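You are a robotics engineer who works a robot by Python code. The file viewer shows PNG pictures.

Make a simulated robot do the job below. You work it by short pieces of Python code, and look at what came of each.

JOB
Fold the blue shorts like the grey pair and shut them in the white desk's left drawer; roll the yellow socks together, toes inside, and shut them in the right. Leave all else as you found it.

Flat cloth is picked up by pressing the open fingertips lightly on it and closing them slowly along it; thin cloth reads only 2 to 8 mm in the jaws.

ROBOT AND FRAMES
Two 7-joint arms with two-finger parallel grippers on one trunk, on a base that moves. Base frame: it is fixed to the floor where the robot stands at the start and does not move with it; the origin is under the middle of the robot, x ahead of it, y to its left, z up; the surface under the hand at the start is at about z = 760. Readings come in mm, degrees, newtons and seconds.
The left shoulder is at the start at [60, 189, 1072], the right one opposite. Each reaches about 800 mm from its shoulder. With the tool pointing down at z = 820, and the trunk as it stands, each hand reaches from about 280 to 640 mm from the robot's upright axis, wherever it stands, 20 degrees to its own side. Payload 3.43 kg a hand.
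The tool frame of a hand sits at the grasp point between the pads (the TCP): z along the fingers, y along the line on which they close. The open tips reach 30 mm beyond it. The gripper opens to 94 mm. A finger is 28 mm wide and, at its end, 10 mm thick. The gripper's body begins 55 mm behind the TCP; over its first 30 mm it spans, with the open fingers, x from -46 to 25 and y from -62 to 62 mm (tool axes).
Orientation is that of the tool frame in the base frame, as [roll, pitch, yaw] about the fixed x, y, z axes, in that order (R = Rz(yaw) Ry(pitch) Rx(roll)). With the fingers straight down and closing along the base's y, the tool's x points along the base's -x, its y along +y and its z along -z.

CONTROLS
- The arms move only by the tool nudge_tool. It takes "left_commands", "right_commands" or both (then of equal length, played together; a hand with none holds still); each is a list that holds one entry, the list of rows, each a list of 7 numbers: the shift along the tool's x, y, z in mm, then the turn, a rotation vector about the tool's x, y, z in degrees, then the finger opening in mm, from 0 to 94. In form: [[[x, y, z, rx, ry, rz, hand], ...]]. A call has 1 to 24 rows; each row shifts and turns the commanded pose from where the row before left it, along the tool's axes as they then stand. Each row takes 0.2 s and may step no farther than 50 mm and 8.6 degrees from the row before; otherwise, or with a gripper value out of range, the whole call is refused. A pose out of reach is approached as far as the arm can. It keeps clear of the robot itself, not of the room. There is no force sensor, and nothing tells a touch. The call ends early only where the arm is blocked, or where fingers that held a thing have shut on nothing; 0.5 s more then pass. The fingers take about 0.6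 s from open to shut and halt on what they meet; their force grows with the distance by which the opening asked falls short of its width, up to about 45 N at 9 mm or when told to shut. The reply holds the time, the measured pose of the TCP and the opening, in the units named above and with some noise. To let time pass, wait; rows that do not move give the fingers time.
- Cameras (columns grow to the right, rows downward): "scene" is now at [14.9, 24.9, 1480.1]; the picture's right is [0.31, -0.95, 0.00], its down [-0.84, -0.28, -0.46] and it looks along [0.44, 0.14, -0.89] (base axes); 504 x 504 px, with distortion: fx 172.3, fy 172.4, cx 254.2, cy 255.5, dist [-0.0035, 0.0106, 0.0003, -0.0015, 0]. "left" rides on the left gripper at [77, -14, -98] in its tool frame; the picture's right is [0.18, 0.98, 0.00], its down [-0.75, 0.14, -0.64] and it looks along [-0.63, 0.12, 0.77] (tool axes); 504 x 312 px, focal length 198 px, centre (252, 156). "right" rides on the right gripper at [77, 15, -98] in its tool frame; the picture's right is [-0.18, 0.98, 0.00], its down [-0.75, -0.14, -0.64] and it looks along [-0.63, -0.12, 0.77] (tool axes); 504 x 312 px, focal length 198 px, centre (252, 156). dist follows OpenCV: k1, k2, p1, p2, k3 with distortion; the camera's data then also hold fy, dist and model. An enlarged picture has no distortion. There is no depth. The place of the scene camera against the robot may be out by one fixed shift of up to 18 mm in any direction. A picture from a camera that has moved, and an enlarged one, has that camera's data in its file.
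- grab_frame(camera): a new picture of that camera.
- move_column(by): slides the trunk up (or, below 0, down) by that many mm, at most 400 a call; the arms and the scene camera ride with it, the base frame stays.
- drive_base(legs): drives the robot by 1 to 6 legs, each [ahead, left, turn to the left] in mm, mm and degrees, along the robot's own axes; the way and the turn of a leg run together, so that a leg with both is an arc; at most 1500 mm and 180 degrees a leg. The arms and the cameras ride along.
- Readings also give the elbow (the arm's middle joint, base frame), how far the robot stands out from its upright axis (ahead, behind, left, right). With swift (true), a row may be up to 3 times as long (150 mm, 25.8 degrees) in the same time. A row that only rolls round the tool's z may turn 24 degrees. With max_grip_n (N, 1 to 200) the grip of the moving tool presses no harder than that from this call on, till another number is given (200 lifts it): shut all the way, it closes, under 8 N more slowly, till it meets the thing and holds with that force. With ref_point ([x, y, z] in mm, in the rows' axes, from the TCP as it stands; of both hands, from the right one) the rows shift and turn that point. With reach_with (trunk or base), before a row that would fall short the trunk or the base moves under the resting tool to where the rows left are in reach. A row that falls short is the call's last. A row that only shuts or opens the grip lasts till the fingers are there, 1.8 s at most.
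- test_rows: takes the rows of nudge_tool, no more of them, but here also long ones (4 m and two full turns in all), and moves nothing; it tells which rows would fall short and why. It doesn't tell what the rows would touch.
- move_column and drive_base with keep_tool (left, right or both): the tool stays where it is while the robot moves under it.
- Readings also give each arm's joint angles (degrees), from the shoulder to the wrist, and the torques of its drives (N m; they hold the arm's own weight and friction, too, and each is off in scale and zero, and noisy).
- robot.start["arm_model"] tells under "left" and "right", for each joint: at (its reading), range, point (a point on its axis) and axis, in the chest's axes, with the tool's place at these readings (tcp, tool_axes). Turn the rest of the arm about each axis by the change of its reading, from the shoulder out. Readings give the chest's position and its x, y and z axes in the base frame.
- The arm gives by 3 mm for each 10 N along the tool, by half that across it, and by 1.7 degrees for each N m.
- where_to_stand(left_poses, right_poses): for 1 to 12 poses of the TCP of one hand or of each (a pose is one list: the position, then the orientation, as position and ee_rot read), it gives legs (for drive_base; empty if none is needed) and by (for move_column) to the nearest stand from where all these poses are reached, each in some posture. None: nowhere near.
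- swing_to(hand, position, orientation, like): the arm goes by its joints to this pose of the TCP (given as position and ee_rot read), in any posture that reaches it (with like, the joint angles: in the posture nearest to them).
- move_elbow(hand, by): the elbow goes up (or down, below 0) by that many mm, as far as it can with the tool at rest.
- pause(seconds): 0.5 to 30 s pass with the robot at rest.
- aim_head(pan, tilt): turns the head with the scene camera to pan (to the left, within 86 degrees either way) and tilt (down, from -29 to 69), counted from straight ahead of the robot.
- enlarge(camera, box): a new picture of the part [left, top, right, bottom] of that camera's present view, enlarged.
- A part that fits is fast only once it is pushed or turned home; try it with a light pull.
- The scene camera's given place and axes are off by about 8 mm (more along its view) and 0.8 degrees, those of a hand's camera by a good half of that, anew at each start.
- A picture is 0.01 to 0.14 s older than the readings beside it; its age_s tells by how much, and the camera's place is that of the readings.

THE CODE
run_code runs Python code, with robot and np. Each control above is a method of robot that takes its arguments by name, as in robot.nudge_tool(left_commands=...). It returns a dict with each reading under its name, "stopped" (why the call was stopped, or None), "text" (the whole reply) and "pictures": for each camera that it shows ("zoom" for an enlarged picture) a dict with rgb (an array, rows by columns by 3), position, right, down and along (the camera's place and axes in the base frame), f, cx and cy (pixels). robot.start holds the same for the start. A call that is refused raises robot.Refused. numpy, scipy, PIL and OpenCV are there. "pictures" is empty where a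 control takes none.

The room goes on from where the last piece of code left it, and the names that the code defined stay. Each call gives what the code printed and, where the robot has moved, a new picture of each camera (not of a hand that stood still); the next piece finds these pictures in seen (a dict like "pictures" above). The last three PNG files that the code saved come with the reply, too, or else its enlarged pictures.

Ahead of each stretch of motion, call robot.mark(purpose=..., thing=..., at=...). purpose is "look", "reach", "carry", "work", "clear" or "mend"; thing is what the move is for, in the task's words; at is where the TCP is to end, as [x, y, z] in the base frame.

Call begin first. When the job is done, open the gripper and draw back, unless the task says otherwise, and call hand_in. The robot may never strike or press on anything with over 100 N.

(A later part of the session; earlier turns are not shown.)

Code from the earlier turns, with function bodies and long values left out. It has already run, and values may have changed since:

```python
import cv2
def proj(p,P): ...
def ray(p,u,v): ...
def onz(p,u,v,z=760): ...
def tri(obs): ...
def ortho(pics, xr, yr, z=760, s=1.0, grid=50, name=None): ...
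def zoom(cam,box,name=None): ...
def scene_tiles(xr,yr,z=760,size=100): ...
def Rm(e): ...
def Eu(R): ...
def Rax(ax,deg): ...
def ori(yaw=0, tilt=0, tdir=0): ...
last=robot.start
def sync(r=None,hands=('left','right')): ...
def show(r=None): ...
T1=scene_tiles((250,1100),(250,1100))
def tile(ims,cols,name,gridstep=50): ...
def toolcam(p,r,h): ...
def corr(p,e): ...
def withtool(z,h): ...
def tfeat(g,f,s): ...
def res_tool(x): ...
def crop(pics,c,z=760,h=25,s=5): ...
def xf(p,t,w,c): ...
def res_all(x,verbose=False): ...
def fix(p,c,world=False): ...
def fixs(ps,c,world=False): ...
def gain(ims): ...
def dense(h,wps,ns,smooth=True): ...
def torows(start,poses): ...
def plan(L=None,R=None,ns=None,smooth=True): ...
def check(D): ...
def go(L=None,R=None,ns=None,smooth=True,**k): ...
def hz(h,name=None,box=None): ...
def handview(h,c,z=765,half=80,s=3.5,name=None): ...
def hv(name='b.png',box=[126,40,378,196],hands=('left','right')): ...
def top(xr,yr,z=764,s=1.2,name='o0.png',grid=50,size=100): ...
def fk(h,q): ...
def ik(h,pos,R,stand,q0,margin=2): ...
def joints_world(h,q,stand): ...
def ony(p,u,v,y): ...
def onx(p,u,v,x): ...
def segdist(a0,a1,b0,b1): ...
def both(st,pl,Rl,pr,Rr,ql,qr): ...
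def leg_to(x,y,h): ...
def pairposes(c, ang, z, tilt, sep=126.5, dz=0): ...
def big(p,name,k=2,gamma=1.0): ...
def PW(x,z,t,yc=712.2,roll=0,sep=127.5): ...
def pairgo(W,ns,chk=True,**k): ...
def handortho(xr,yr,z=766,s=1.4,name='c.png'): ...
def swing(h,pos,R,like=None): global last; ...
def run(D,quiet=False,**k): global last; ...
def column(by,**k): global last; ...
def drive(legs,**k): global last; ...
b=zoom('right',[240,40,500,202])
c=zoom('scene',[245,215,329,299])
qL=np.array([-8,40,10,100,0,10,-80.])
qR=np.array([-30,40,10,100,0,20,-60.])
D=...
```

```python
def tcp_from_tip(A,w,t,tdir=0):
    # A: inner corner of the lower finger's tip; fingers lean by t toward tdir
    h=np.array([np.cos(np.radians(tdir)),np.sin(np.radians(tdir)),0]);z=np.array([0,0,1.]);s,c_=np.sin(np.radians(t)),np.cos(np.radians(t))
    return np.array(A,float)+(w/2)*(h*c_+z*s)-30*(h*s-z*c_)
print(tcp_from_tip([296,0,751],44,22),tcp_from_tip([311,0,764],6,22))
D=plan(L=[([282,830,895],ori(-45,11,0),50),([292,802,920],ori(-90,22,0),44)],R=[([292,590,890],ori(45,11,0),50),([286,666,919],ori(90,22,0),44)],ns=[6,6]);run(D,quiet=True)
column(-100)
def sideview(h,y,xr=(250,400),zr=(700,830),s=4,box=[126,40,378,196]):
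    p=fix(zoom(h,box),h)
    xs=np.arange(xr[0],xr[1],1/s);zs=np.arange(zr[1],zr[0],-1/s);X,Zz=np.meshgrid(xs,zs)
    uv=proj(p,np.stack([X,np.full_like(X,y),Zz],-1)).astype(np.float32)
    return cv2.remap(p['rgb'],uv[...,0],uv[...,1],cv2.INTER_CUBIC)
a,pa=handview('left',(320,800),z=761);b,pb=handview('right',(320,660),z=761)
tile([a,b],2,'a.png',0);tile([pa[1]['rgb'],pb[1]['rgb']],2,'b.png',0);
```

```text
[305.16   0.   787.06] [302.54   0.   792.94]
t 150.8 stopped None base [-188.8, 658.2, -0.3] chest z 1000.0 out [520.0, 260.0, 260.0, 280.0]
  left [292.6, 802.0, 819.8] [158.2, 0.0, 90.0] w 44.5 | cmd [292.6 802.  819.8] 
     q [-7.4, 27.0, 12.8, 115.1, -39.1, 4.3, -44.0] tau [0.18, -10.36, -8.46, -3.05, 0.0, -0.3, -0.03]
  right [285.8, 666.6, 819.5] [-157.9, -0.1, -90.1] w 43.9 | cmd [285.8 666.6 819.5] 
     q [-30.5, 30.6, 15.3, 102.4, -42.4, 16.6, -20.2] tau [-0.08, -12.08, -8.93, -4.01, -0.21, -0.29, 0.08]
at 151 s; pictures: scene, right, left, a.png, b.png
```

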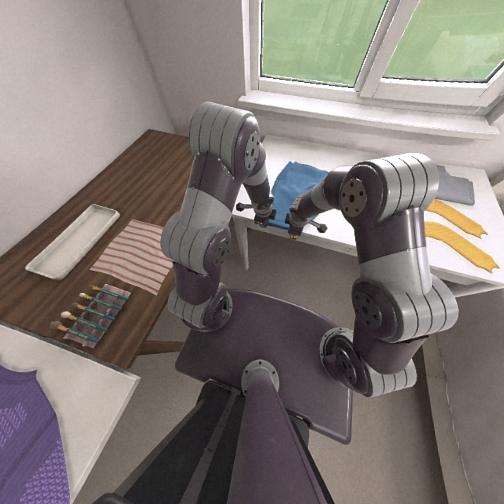

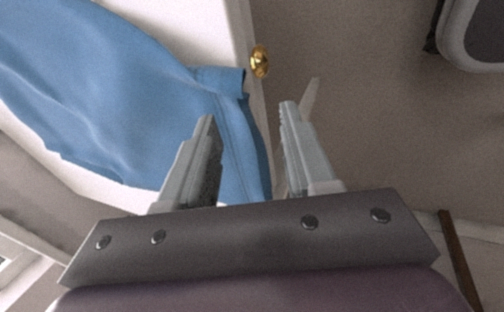

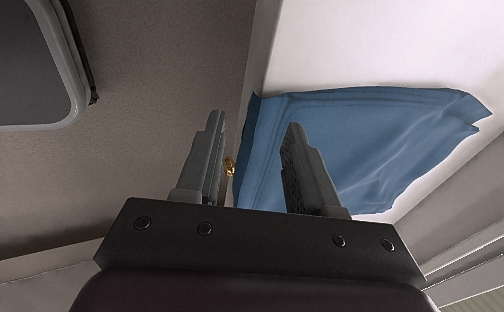

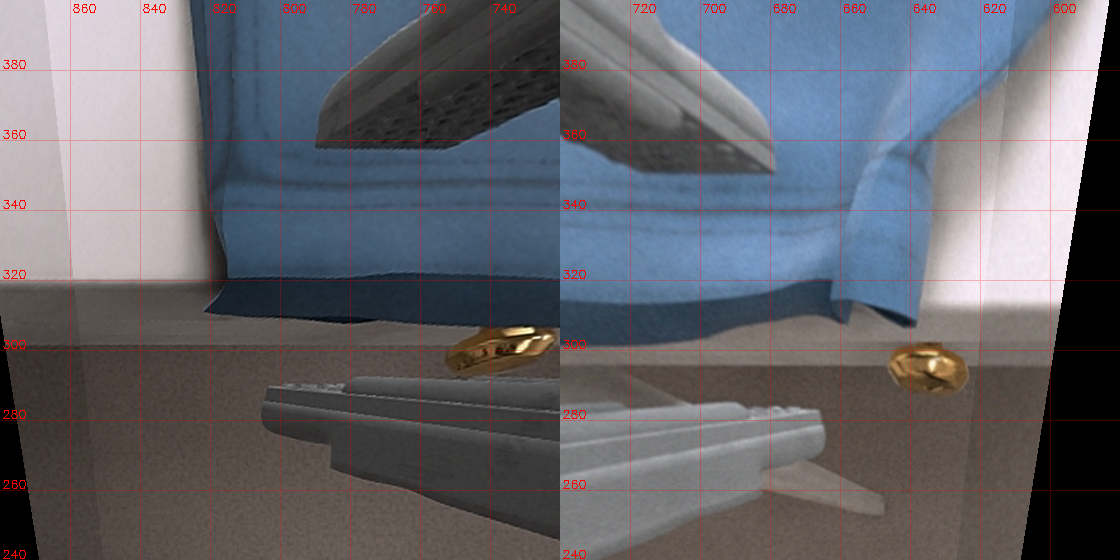

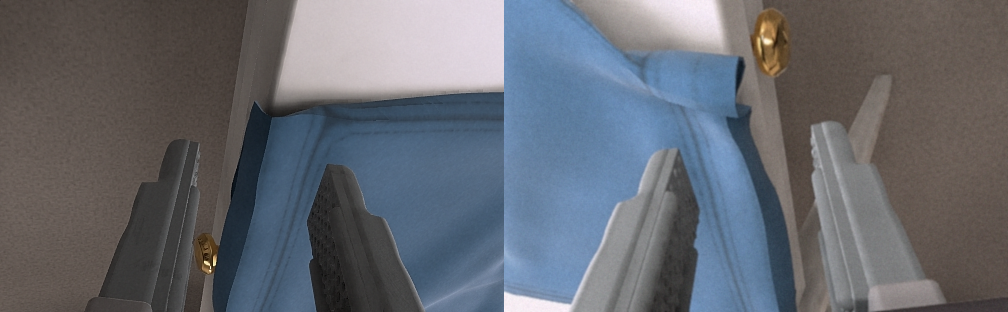

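```python
robot.mark(purpose='reach',thing='blue shorts',at=[306,798,786])
go(L=[(tcp_from_tip([297,798,749],46,22),None,46)],R=[(tcp_from_tip([293,672,748.5],46,22),None,46)],ns=[4])
hv('a.png')
robot.mark(purpose='work',thing='blue shorts',at=[305,798,793])
go(L=[(tcp_from_tip([313,798,763],8,22),None,8),(None,None,0)],R=[(tcp_from_tip([307,672,762.5],8,22),None,8),(None,None,0)],ns=[8,1],smooth=False,max_grip_n=15)
hv('b.png');
```

```text
t 152.2 stopped None base [-188.8, 658.2, -0.3] chest z 1000.5 out [540.0, 260.0, 260.0, 280.0]
  left [307.1, 797.7, 787.6] [158.0, 0.1, 90.0] w 44.9 | cmd [307.1 798.  785.4] 
     q [-7.7, 25.6, 28.1, 101.6, -46.6, 4.0, -36.3] tau [-0.27, -9.9, -6.87, -2.61, -0.13, -0.15, 0.06]
  right [303.6, 671.9, 786.0] [-157.9, -0.2, -90.2] w 47.3 | cmd [303.1 672.  784.9] 
     q [-29.9, 36.6, 17.5, 95.9, -46.2, 15.3, -16.7] tau [-0.78, -12.11, -7.73, -3.79, -0.13, -0.21, 0.09]
t 155.6 stopped None base [-188.8, 658.2, -0.3] chest z 1000.5 out [520.0, 260.0, 260.0, 280.0]
  left [305.2, 797.0, 795.6] [157.6, 0.1, 90.0] w 8.2 | cmd [305.5 798.  792.3] 
     q [-7.9, 25.0, 26.6, 103.3, -46.1, 4.1, -36.6] tau [-0.39, -8.2, -5.56, -1.19, -0.05, 0.22, 0.01]
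  right [300.6, 672.5, 795.9] [-157.7, -0.1, -89.9] w 6.8 | cmd [299.5 672.  791.8] 
     q [-30.2, 35.4, 16.6, 97.3, -45.1, 15.7, -17.8] tau [-1.12, -8.52, -5.66, -2.31, 0.21, -0.24, 0.03]
at 156 s; pictures: scene, right, left, a.png, b.png
```

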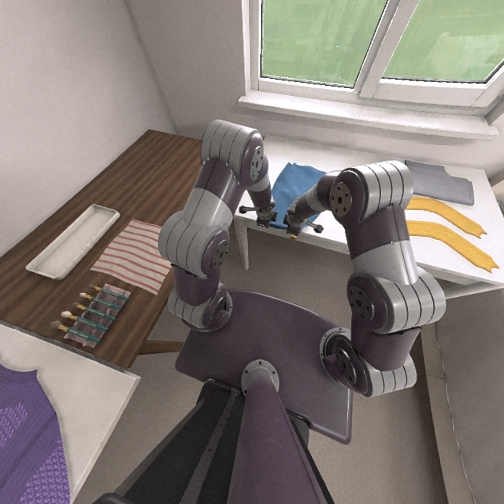

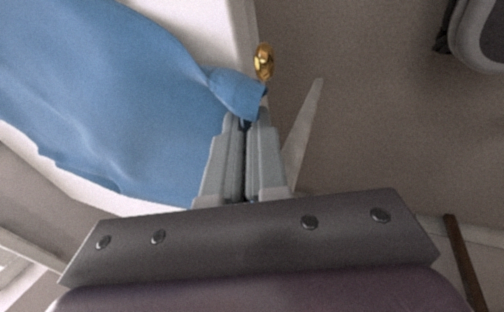

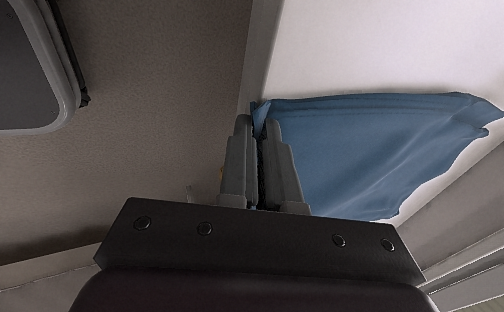

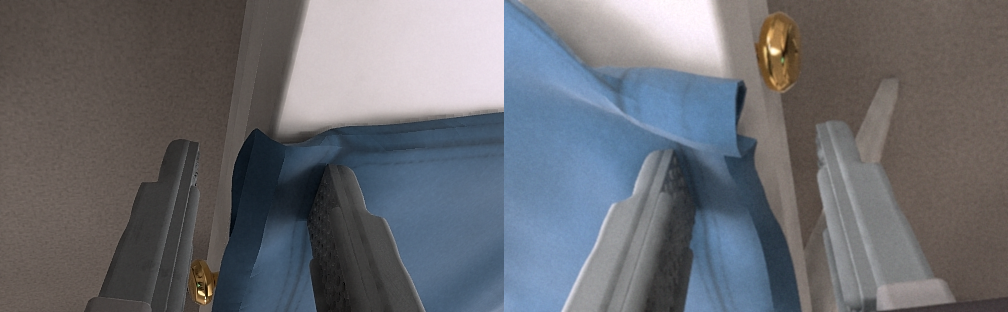

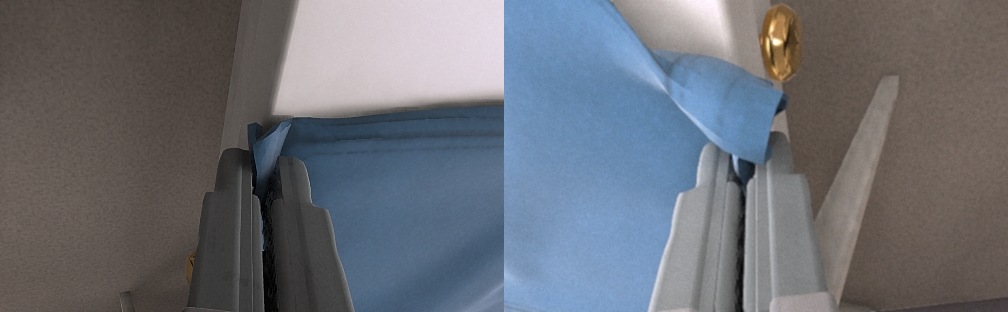

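```python
robot.mark(purpose='work',thing='blue shorts',at=[740,798,925])
go(L=[([315,798,815],ori(-90,15,0),0),([343,798,838],ori(-90,3,0),0)],R=[([309,672,815],ori(90,15,0),0),([337,672,838],ori(90,3,0),0)],ns=[2,3],quiet=True)
column(90)
T5=top((300,850),(420,920),s=1.4,z=766,name='o0.png')
hv('a.png',box=[60,0,444,238]);
```

```text
t 158.9 stopped None base [-188.8, 658.2, -0.3] chest z 1090.0 out [570.0, 260.0, 260.0, 280.0]
  left [343.0, 797.9, 928.0] [176.9, 0.2, 90.0] w 6.1 | cmd [343.  797.9 928. ] 
     q [-6.0, 48.2, -10.2, 96.8, -0.3, 42.0, -83.7] tau [-0.25, -14.72, -9.66, -4.07, -0.02, -0.01, -0.01]
  right [337.6, 672.2, 926.4] [-177.2, 0.0, -89.7] w 5.8 | cmd [337.6 672.2 926.4] 
     q [-24.1, 51.8, -5.7, 82.3, -1.5, 48.9, -65.3] tau [-0.64, -16.89, -10.3, -4.81, -0.01, 0.05, 0.09]
at 159 s; pictures: scene, right, left, o0.png, a.png
```

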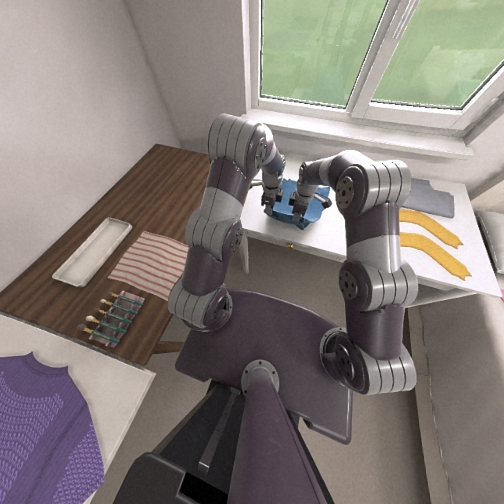

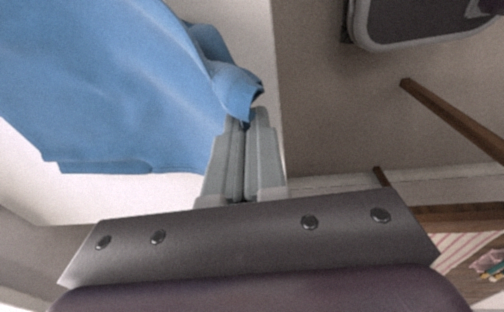

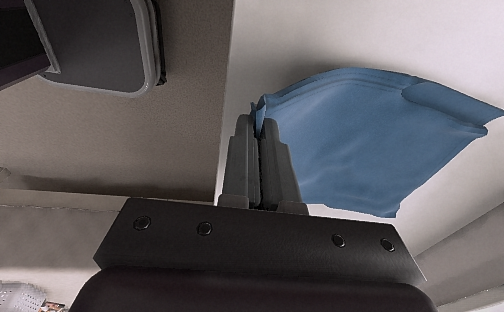

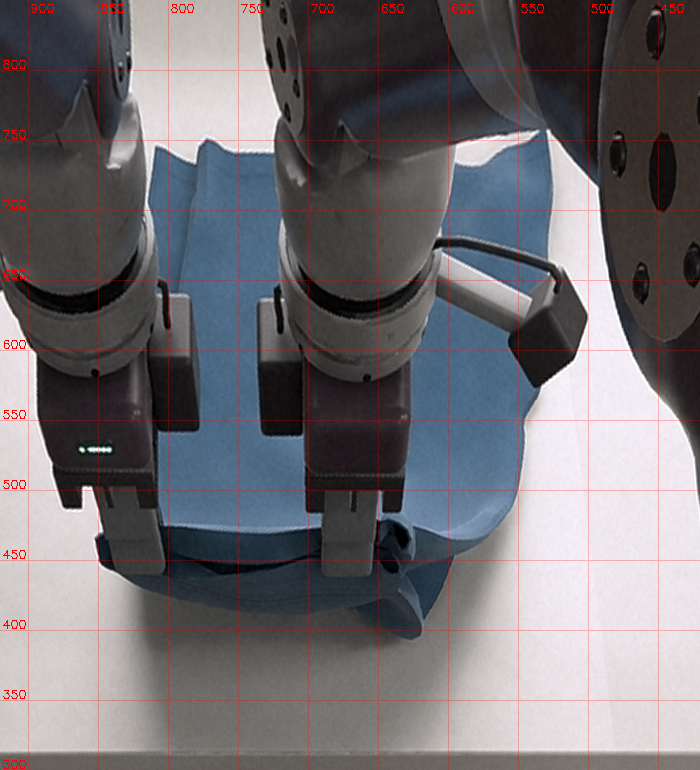

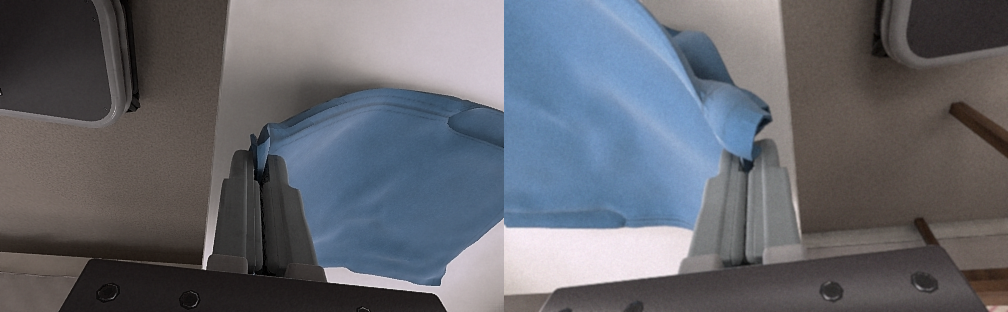

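```python
drive([[385,-8,0]])
T5=top((420,850),(420,920),s=1.6,z=770,name='o0.png')
hv('a.png',box=[60,0,444,238]);
```

```text
t 161.9 stopped None base [196.7, 652.4, -0.2] chest z 1090.4 out [570.0, 260.0, 260.0, 280.0]
  left [727.3, 788.5, 929.5] [176.7, 0.2, 89.9] w 6.1 | cmd [727.3 788.5 929.5] 
     q [-6.0, 48.0, -10.2, 97.0, -0.3, 41.9, -83.7] tau [0.0, -13.78, -9.23, -4.4, -0.03, -0.03, 0.0]
  right [722.4, 663.0, 928.9] [-177.1, 0.0, -89.8] w 5.8 | cmd [722.4 663.  928.9] 
     q [-24.2, 51.6, -5.8, 82.4, -1.5, 49.0, -65.2] tau [0.23, -15.42, -9.96, -4.83, -0.01, -0.1, -0.02]
at 162 s; pictures: scene, right, left, o0.png, a.png
```

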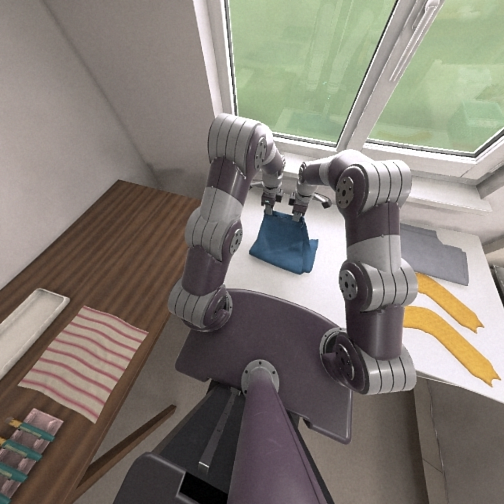

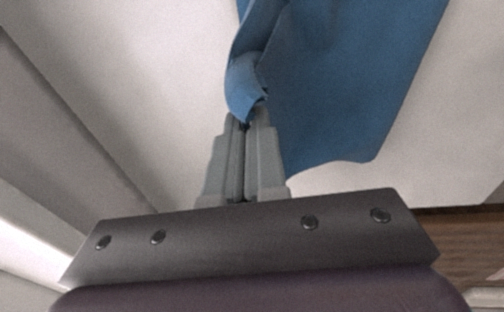

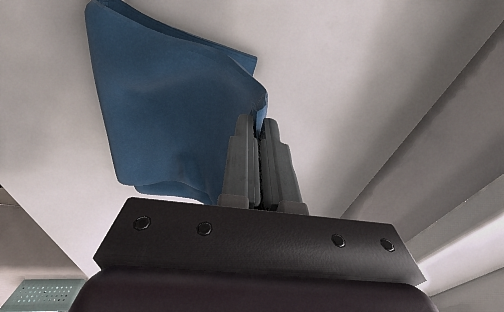

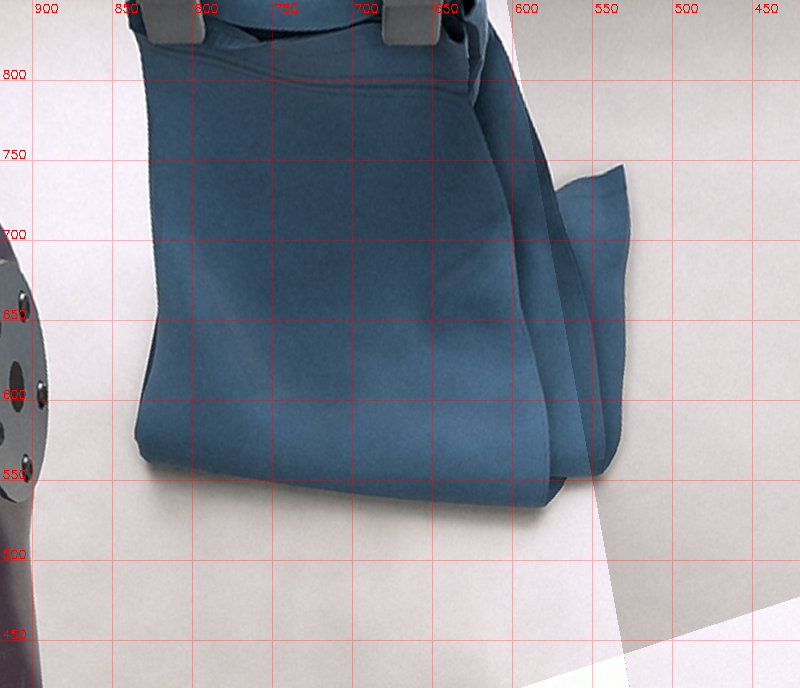

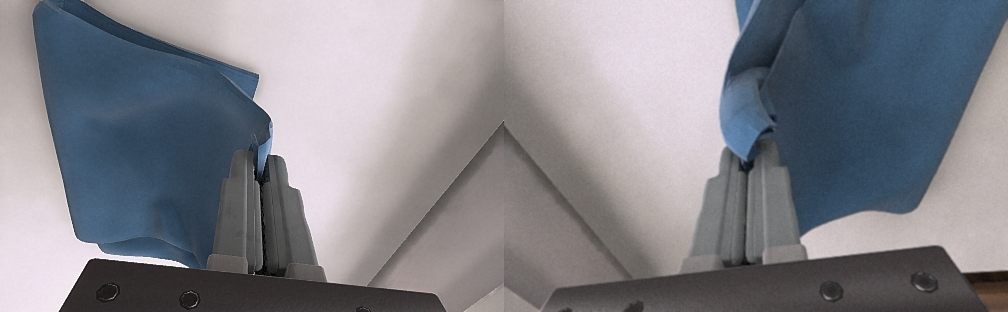

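```python
robot.mark(purpose='work',thing='blue shorts',at=[772,800,812])
go(L=[([755,795,870],ori(-90,2,0),0),([770,800,813],ori(-90,0,0),0)],R=[([753,669,870],ori(90,2,0),0),([769,674,812],ori(90,0,0),0)],ns=[3,4])
T5=top((470,870),(470,900),s=2,z=775,name='o0.png')
hv('a.png',box=[60,0,444,238]);
```

```text
t 163.7 stopped None base [196.6, 652.3, -0.2] chest z 1090.3 out [620.0, 260.0, 260.0, 270.0]
  left [771.7, 799.3, 813.2] [-179.8, -0.1, 89.8] w 6.1 | cmd [770. 800. 813.] 
     q [-4.2, 69.3, -8.5, 76.2, -0.1, 43.0, -85.7] tau [0.13, -15.28, -8.65, -3.13, -0.23, -0.01, 0.08]
  right [770.7, 674.3, 812.4] [180.0, -0.1, -89.9] w 5.8 | cmd [769. 674. 812.] 
     q [-22.9, 76.6, -6.9, 56.3, -0.1, 53.9, -67.4] tau [0.14, -17.36, -9.33, -4.19, -0.09, -0.12, 0.02]
at 164 s; pictures: scene, right, left, o0.png, a.png
```

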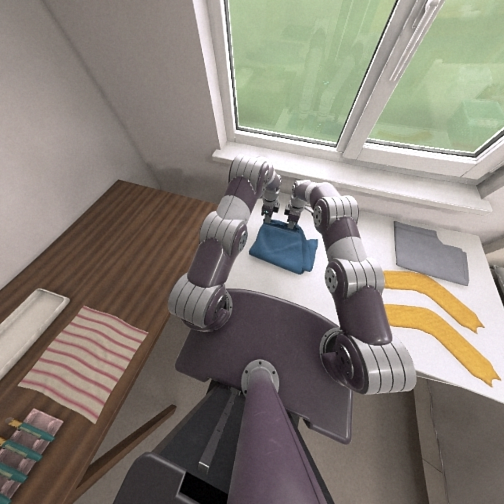

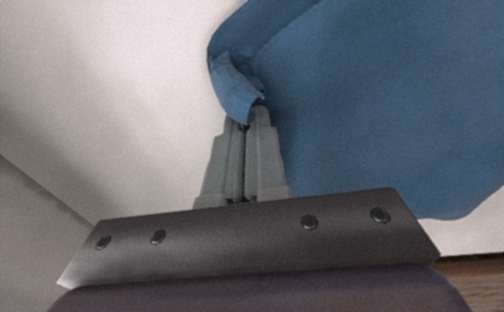

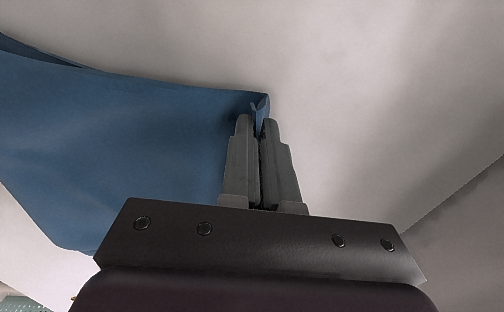

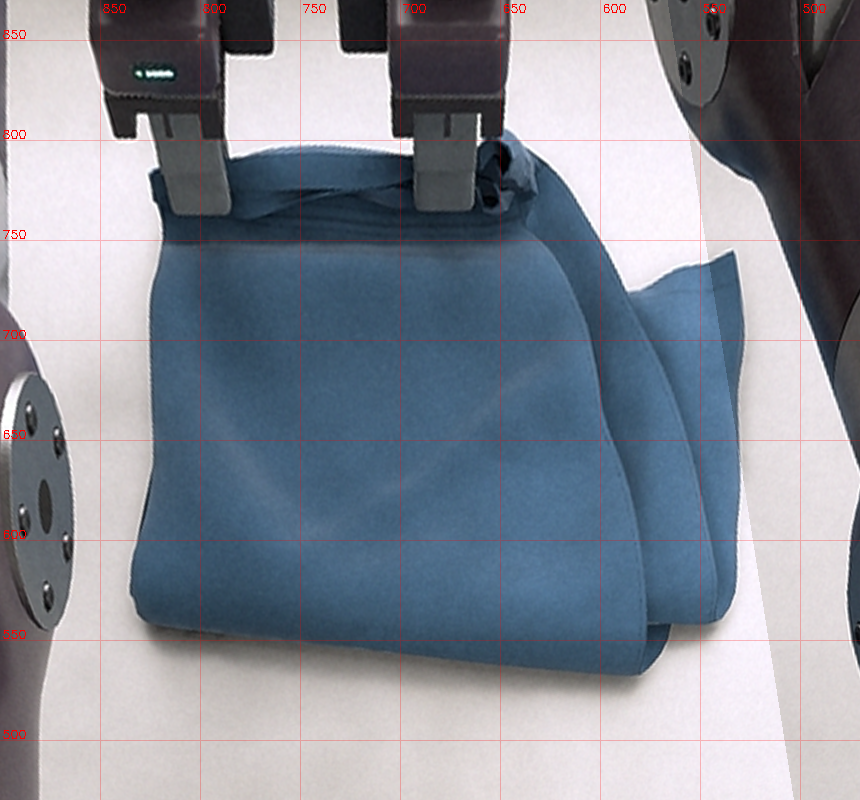

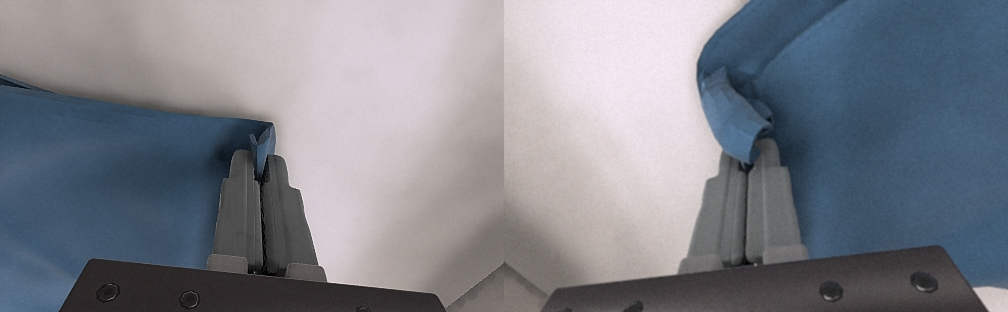

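```python
robot.mark(purpose='clear',thing='blue shorts',at=[800,800,870])
go(L=[([776,800,810],ori(-90,3,0),24),([818,800,806],ori(-90,12,0),30),([822,815,865],ori(-90,15,0),40)],R=[([775,672,809],ori(90,4,0),24),([818,668,805],ori(90,14,0),30),([815,640,865],ori(90,17,0),40)],ns=[2,4,3])
T5=top((470,870),(470,900),s=2,z=775,name='o0.png')
hv('a.png',box=[60,0,444,238]);
```

```text
t 165.9 stopped None base [196.5, 652.3, -0.2] chest z 1090.1 out [660.0, 260.0, 270.0, 270.0]
  left [823.3, 815.0, 863.8] [165.1, -0.2, 89.8] w 40.5 | cmd [822. 815. 865.] 
     q [-2.5, 63.0, -8.1, 78.7, -1.7, 31.4, -86.2] tau [-0.11, -16.09, -10.75, -4.7, -0.17, -0.19, 0.09]
  right [815.6, 640.0, 864.7] [-162.9, 0.1, -90.0] w 40.1 | cmd [815. 640. 865.] 
     q [-20.0, 63.5, -2.8, 69.2, -10.1, 34.3, -62.6] tau [-0.84, -16.82, -10.7, -5.13, -0.12, -0.32, 0.04]
at 166 s; pictures: scene, right, left, o0.png, a.png
```

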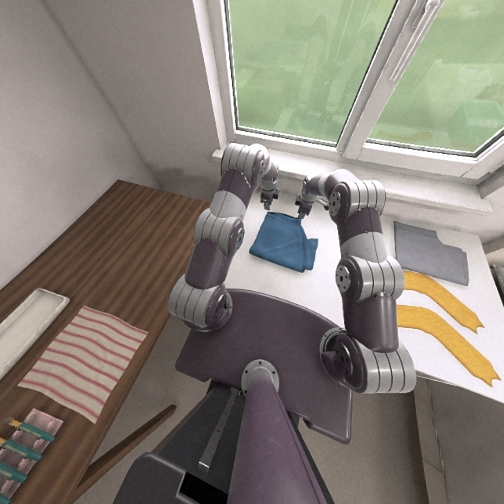

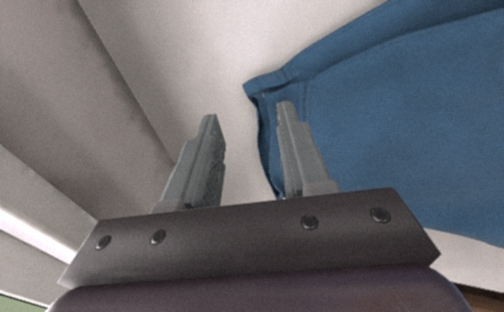

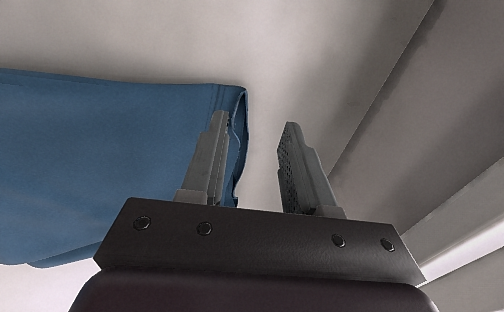

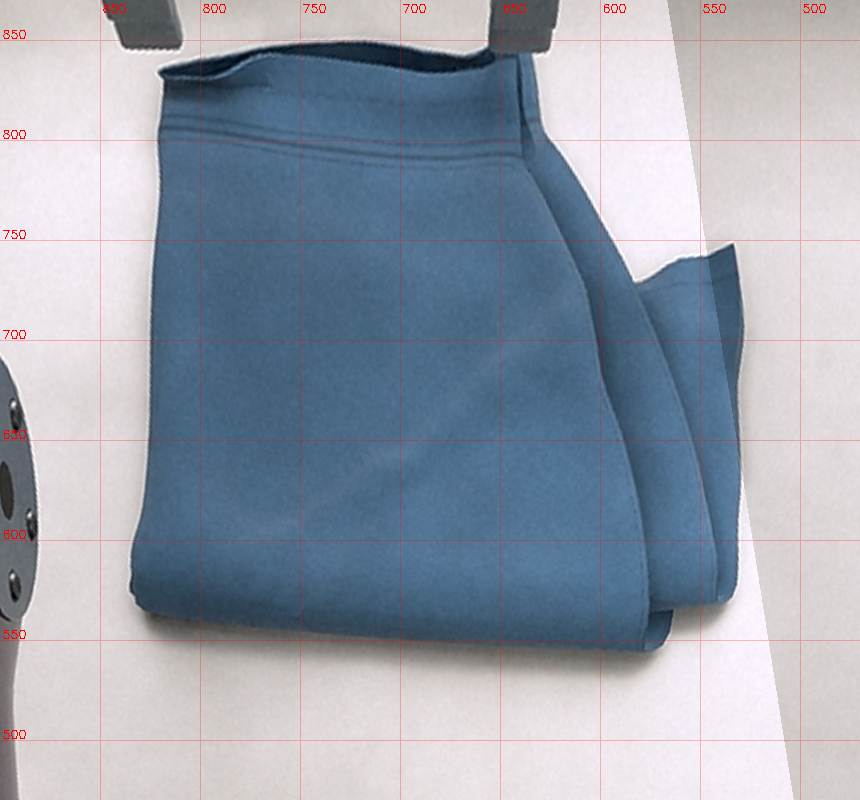

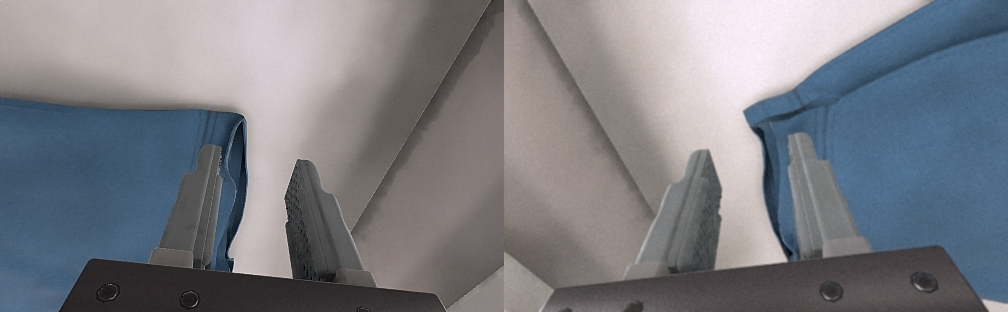

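```python
robot.mark(purpose='reach',thing='left drawer',at=[300,660,680])
drive([leg_to(-370,680,0)])
T6=top((200,900),(300,1020),s=1.2,z=770,name='o0.png')
c=zoom('scene',[230,190,330,290]);big(c,'c.png',gamma=0.85)
pk=[t for t in T1[1:] if (lambda uv:(uv>15).all() and (uv<489).all())(proj(t,[310,645,760]))][0]
uv=proj(pk,[308,645,760]);print(uv)
```

```text
t 169.5 stopped None base [-367.7, 676.9, 0.3] chest z 1090.2 out [660.0, 260.0, 270.0, 270.0]
  left [254.5, 845.3, 864.2] [165.1, -0.2, 90.2] w 40.5 | cmd [254.5 845.3 864.2] 
     q [-2.5, 62.8, -8.0, 78.9, -1.8, 31.3, -86.1] tau [-0.27, -15.9, -10.25, -4.88, -0.03, -0.21, -0.01]
  right [248.6, 670.6, 864.0] [-163.0, 0.0, -89.7] w 40.1 | cmd [248.6 670.6 864. ] 
     q [-20.1, 63.7, -2.8, 68.9, -10.2, 34.5, -62.5] tau [-0.38, -17.16, -10.82, -5.56, -0.08, -0.28, 0.04]
[ 36.63 164.97]
at 169 s; pictures: scene, right, left, o0.png, c.png
```

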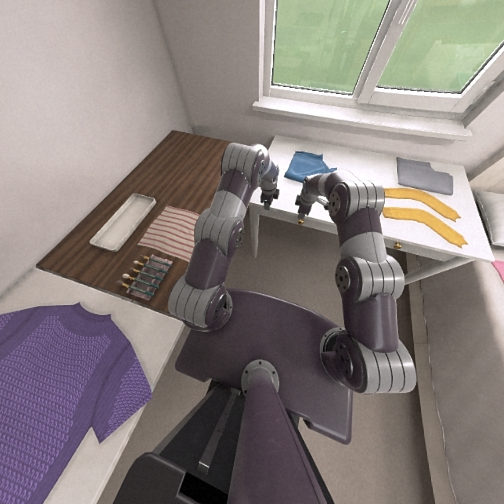

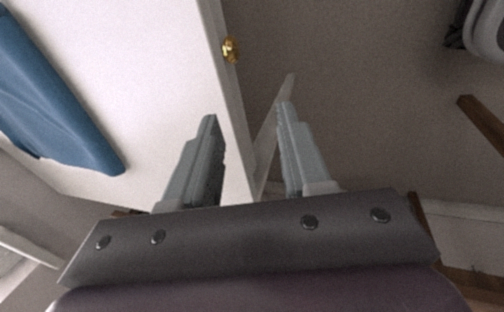

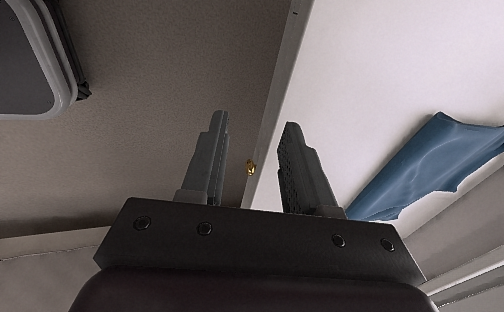

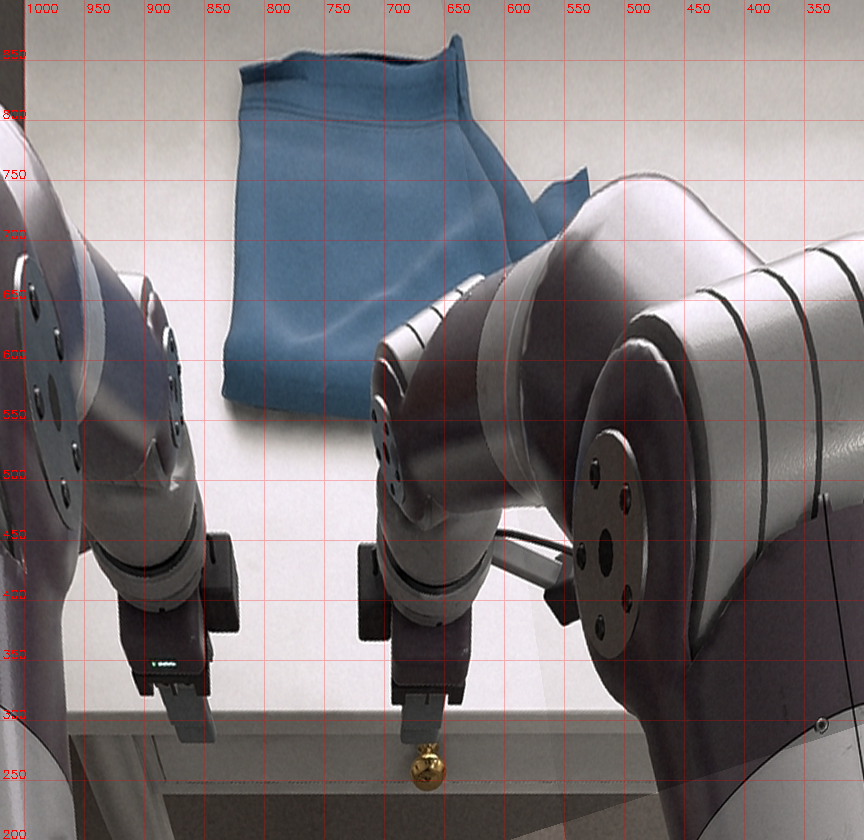

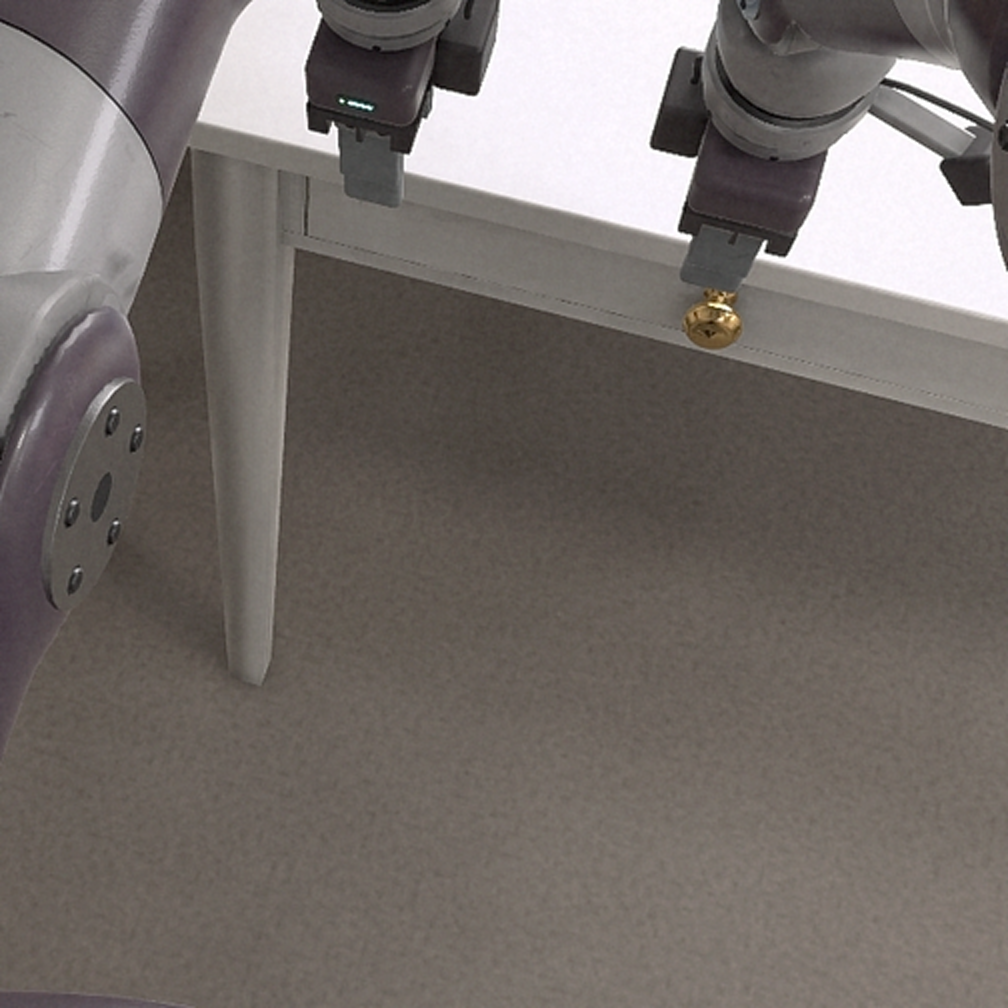

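```python
b=zoom('right',[190,24,274,76]);big(b,'b.png')
k1=zoom('scene',[260,180,344,264]);big(k1,'c.png')
S=fix(seen['scene'],'scene')
for z in (600,700,750): print(z,onz(S,185,322,z),onz(S,106,503,z),onz(S,38,268,z))
```

```text
600 [-373.19 1065.04  600.  ] [-930.87 1029.99  600.  ] [-371.74 1972.19  600.  ]
700 [-371.2  1025.31  700.  ] [-866.43  994.19  700.  ] [-369.91 1830.87  700.  ]
750 [-370.21 1005.45  750.  ] [-834.21  976.29  750.  ] [-369.   1760.21  750.  ]
at 169 s; pictures: b.png, c.png
```

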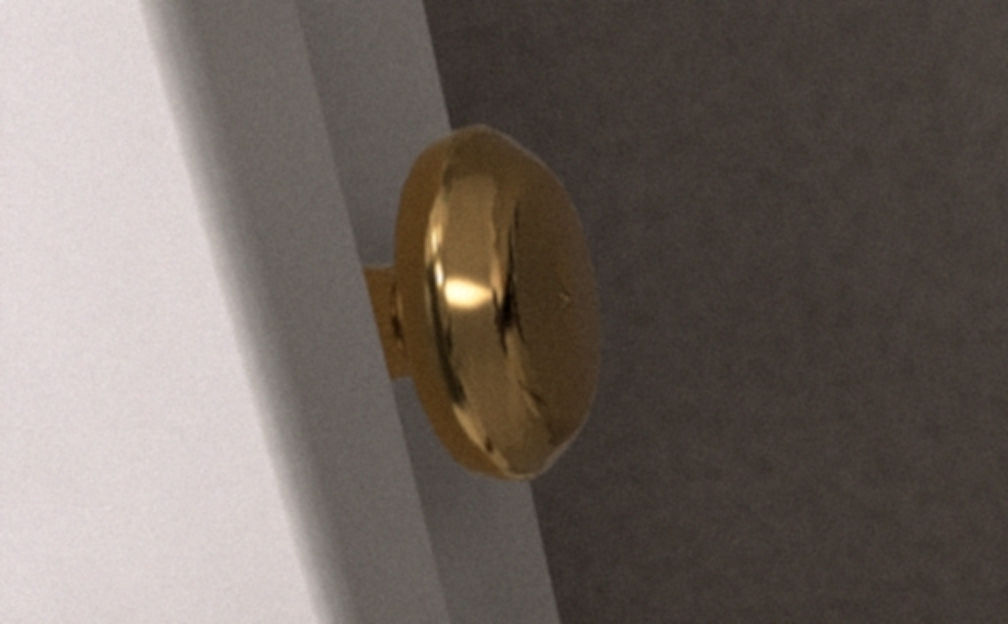

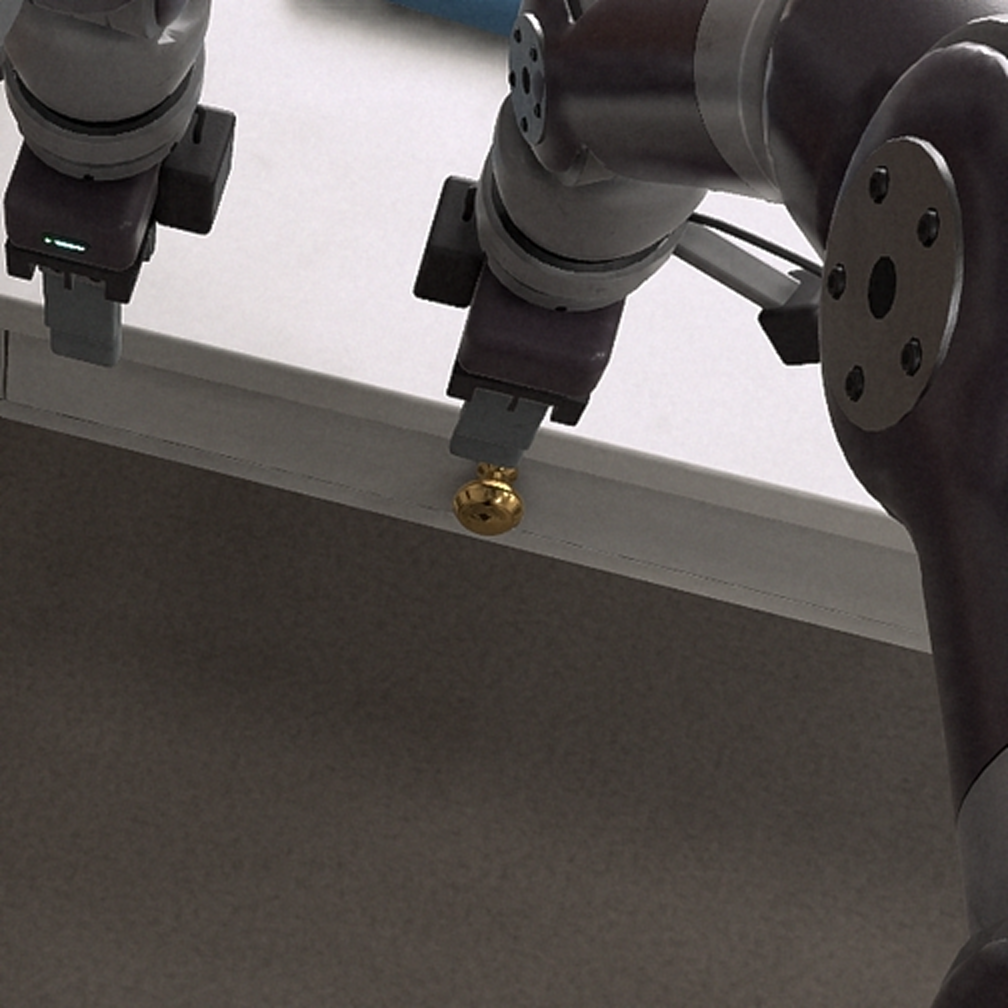

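```python
K,e=tri([(fix(b,'right',True),283,149),(fix(k1,'scene'),243,258)]);print('front centre',K,e)
Kc,e=tri([(fix(b,'right',True),246,151),(fix(k1,'scene'),244,253)]);print('head centre',Kc,e)
d=np.linalg.norm(Kc-k1['position']);print('dia',35/k1['f']*(Kc-k1['position'])@k1['along'])
ks=fix(k1,'scene')
for x in (345,355,365): print(x,onx(ks,249,232,x),onx(ks,4,167,x),onx(ks,3,199,x),onx(ks,240,267,x))
st=(*last['robot x, y, heading'],last['chest position'][2])
q=np.array([-25,60,20,100,30,-60,-20.])
for cz in (1090,1000):
  for t in (65,):
    for x in (270,330,200,100,0,-50):
        q,e=ik('right',[x,660,690],ori(0,t,0),(*st[:3],cz),q);print(cz,t,x,np.round(q),round(e),joints_world('right',q,(*st[:3],cz))[[3,5]].round().tolist())
```

```text
front centre [320.83 656.89 686.72] [np.float64(0.5284367982491965), np.float64(0.5284367982492143)]
head centre [331.47 657.1  681.88] [np.float64(0.21618229789432045), np.float64(0.21618229789417398)]
dia 34.58587329803288
345 [345.   658.78 697.6 ] [345.   908.59 702.97] [345.   908.33 655.49] [345.   655.08 643.92]
355 [355.   658.04 686.24] [355.   911.43 691.69] [355.   911.16 643.53] [355.   654.29 631.8 ]
365 [365.   657.3  674.89] [365.   914.26 680.41] [365.   913.98 631.58] [365.   653.5  619.68]
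1090 65 270 [-24.  92.   8.  62.  29. -49. -10.] 0 [[-23.0, 613.0, 1023.0], [84.0, 660.0, 777.0]]
1090 65 330 [-21. 105.  -3.  43.  35. -34. -21.] 0 [[-25.0, 595.0, 980.0], [144.0, 660.0, 777.0]]
1090 65 200 [-28.  85.  16.  76.  29. -61.  -2.] 0 [[-34.0, 634.0, 1044.0], [14.0, 660.0, 777.0]]
1090 65 100 [-38.  79.  25.  88.  35. -75.   8.] 0 [[-68.0, 674.0, 1048.0], [-86.0, 660.0, 777.0]]
1090 65 0 [-55.  78.  32.  95.  49. -81.  21.] 0 [[-139.0, 728.0, 1036.0], [-186.0, 660.0, 777.0]]
1090 65 -50 [-68.  79.  34.  97.  59. -78.  28.] 0 [[-197.0, 756.0, 1029.0], [-236.0, 660.0, 777.0]]
1000 65 270 [-24.  73.  13.  77.  29. -49.  -9.] 0 [[-20.0, 614.0, 1024.0], [84.0, 660.0, 777.0]]
1000 65 330 [-21.  82.   5.  63.  32. -38. -17.] 0 [[-9.0, 601.0, 994.0], [144.0, 660.0, 777.0]]
1000 65 200 [-28.  66.  20.  90.  30. -61.  -3.] 0 [[-37.0, 633.0, 1043.0], [14.0, 660.0, 777.0]]
1000 65 100 [-38.  60.  28. 102.  36. -74.   7.] 0 [[-72.0, 671.0, 1049.0], [-86.0, 660.0, 777.0]]
1000 65 0 [-55.  59.  36. 110.  49. -80.  20.] 0 [[-140.0, 727.0, 1037.0], [-186.0, 660.0, 777.0]]
1000 65 -50 [-68.  59.  38. 112.  59. -78.  28.] 0 [[-197.0, 755.0, 1029.0], [-236.0, 660.0, 777.0]]
at 169 s; pictures: none, as the robot has not moved
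```

```python
q0=np.array(last['right_joint angles'])
q,e=ik('right',[245,655,720],ori(0,65,0),st,np.array([-24,85,8,70,29,-50,-10.]));print(np.round(q),e)
for f in np.linspace(0,1,7):
    qq=q0+(q-q0)*f;J=joints_world('right',qq,st);d=(J[-1]-J[-2]);d/=np.linalg.norm(d);print(J[-1].round(),(J[-1]+30*d).round())
```

```text
[-24.  83.  11.  75.  28. -55.  -6.] 0.00044020018817776056
[249. 672. 866.] [258. 672. 837.]
[257. 700. 827.] [269. 704. 800.]
[263. 716. 795.] [278. 722. 769.]
[266. 719. 768.] [285. 726. 745.]
[266. 709. 746.] [288. 714. 727.]
[259. 686. 730.] [284. 690. 714.]
[245. 655. 720.] [272. 655. 707.]
at 169 s; pictures: none, as the robot has not moved
```

```python
go(L=[([170,885,880],ori(-90,0,0),60)],R=[(None,None,60)],ns=[3],quiet=True)
swing('right',[245,655,720],ori(0,65,0),q)
b2=zoom('right',[150,40,350,164]);big(b2,'b.png')
```

```text
t 172.5 stopped None base [-367.6, 676.9, 0.3] chest z 1090.1 out [650.0, 260.0, 310.0, 280.0]
  left [170.5, 884.9, 879.6] [-179.8, 0.2, 90.1] w 60.2 | cmd [170. 885. 880.] 
     q [2.2, 54.3, -5.9, 89.1, 0.2, 42.5, -92.5] tau [-0.18, -15.62, -9.79, -3.73, -0.04, -0.04, 0.01]
  right [244.9, 655.1, 719.8] [179.6, 65.0, 179.8] w 60.2 | cmd [244.9 655.1 719.8] 
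     q [-24.3, 82.5, 11.4, 74.3, 27.3, -54.6, -5.7] tau [-0.82, -15.83, -8.22, -3.58, -0.1, -1.17, 0.05]
at 173 s; pictures: scene, right, left, b.png
```

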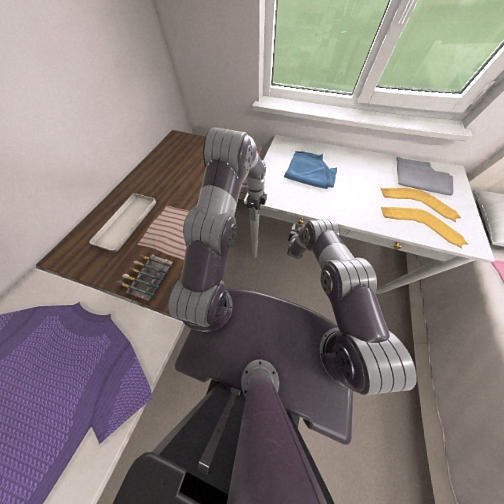

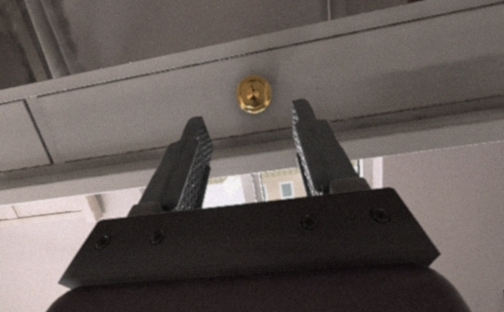

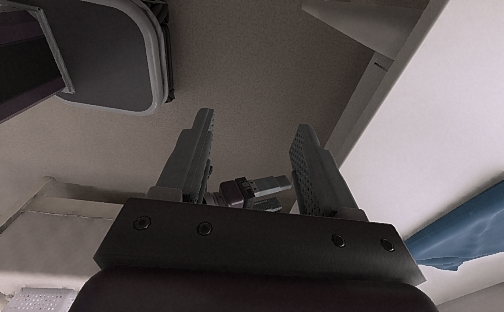

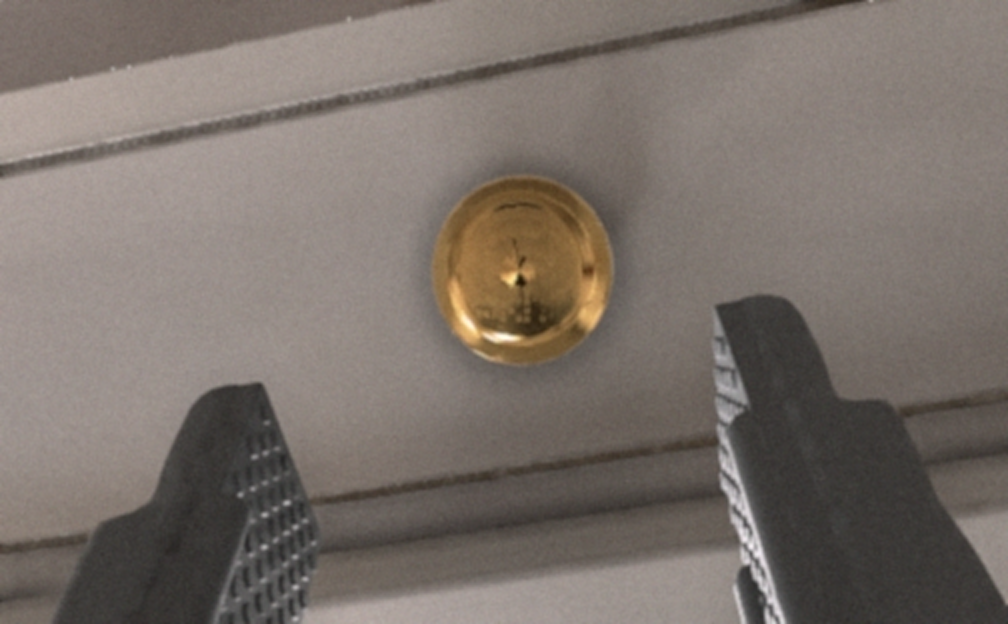

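```python
K,e=tri([(fix(b,'right'),283,149),(fix(b2,'right'),259,136)]);print('front centre (right told)',K,e)
B2=fix(b2,'right')
for x in (348,352,356): print(x,onx(B2,250,33,x),onx(B2,270,233,x))
print(onx(B2,261,135,K[0]+10), 90/B2['f']*(K+[10,0,0]-B2['position'])@B2['along'])
```

```text
front centre (right told) [318.03 656.22 684.97] [np.float64(1.7950036702569154), np.float64(1.7950036702567957)]
348 [348.   659.17 644.55] [348.   653.9  725.48]
352 [352.   658.97 643.66] [352.   653.6  726.06]
356 [356.   658.77 642.76] [356.   653.31 726.64]
[328.03 658.15 684.74] 34.591226282644996
at 173 s; pictures: none, as the robot has not moved
```

```python
robot.mark(purpose='reach',thing='left drawer',at=[314,657,691])
go(R=[([295,657,700],ori(0,65,0),52),([314,657,691],None,48),(None,None,0)],ns=[3,2,1],max_grip_n=25)
robot.mark(purpose='work',thing='left drawer',at=[114,657,691])
go(R=[([299,657,691],None,0),([114,657,691],None,0)],ns=[2,9])
c=zoom('scene',[220,150,400,330]);big(c,'c.png',gamma=0.85)
```

```text
t 174.8 stopped None base [-367.6, 677.0, 0.3] chest z 1090.2 out [720.0, 260.0, 310.0, 270.0]
  left [169.9, 885.1, 880.0] [-179.9, 0.2, 90.1] w 60.2 | cmd [170. 885. 880.] 
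     q [2.2, 54.2, -5.9, 89.2, 0.2, 42.5, -92.5] tau [-0.08, -14.91, -9.82, -4.07, -0.03, 0.01, 0.03]
  right [314.0, 657.4, 691.5] [-179.3, 64.9, -179.5] w 34.3 | cmd [314. 657. 691.] 
     q [-21.2, 100.2, 0.6, 50.0, 32.3, -38.7, -17.0] tau [1.23, -17.37, -9.98, -5.07, 0.07, -1.11, -0.07]
t 177.5 stopped None base [-367.6, 676.9, 0.3] chest z 1090.1 out [590.0, 260.0, 310.0, 280.0]
  left [169.8, 885.2, 880.2] [-179.9, 0.2, 90.1] w 60.2 | cmd [170. 885. 880.] 
     q [2.3, 54.4, -5.9, 89.0, 0.2, 42.6, -92.5] tau [-0.15, -14.71, -10.05, -4.02, -0.02, 0.05, 0.06]
  right [114.3, 658.7, 692.2] [179.0, 64.9, 179.1] w 34.3 | cmd [114. 657. 691.] 
     q [-35.5, 78.2, 25.2, 86.0, 33.4, -72.7, 6.2] tau [0.54, -12.52, -4.92, 0.0, 0.72, -0.64, -0.11]
at 177 s; pictures: scene, right, c.png
```

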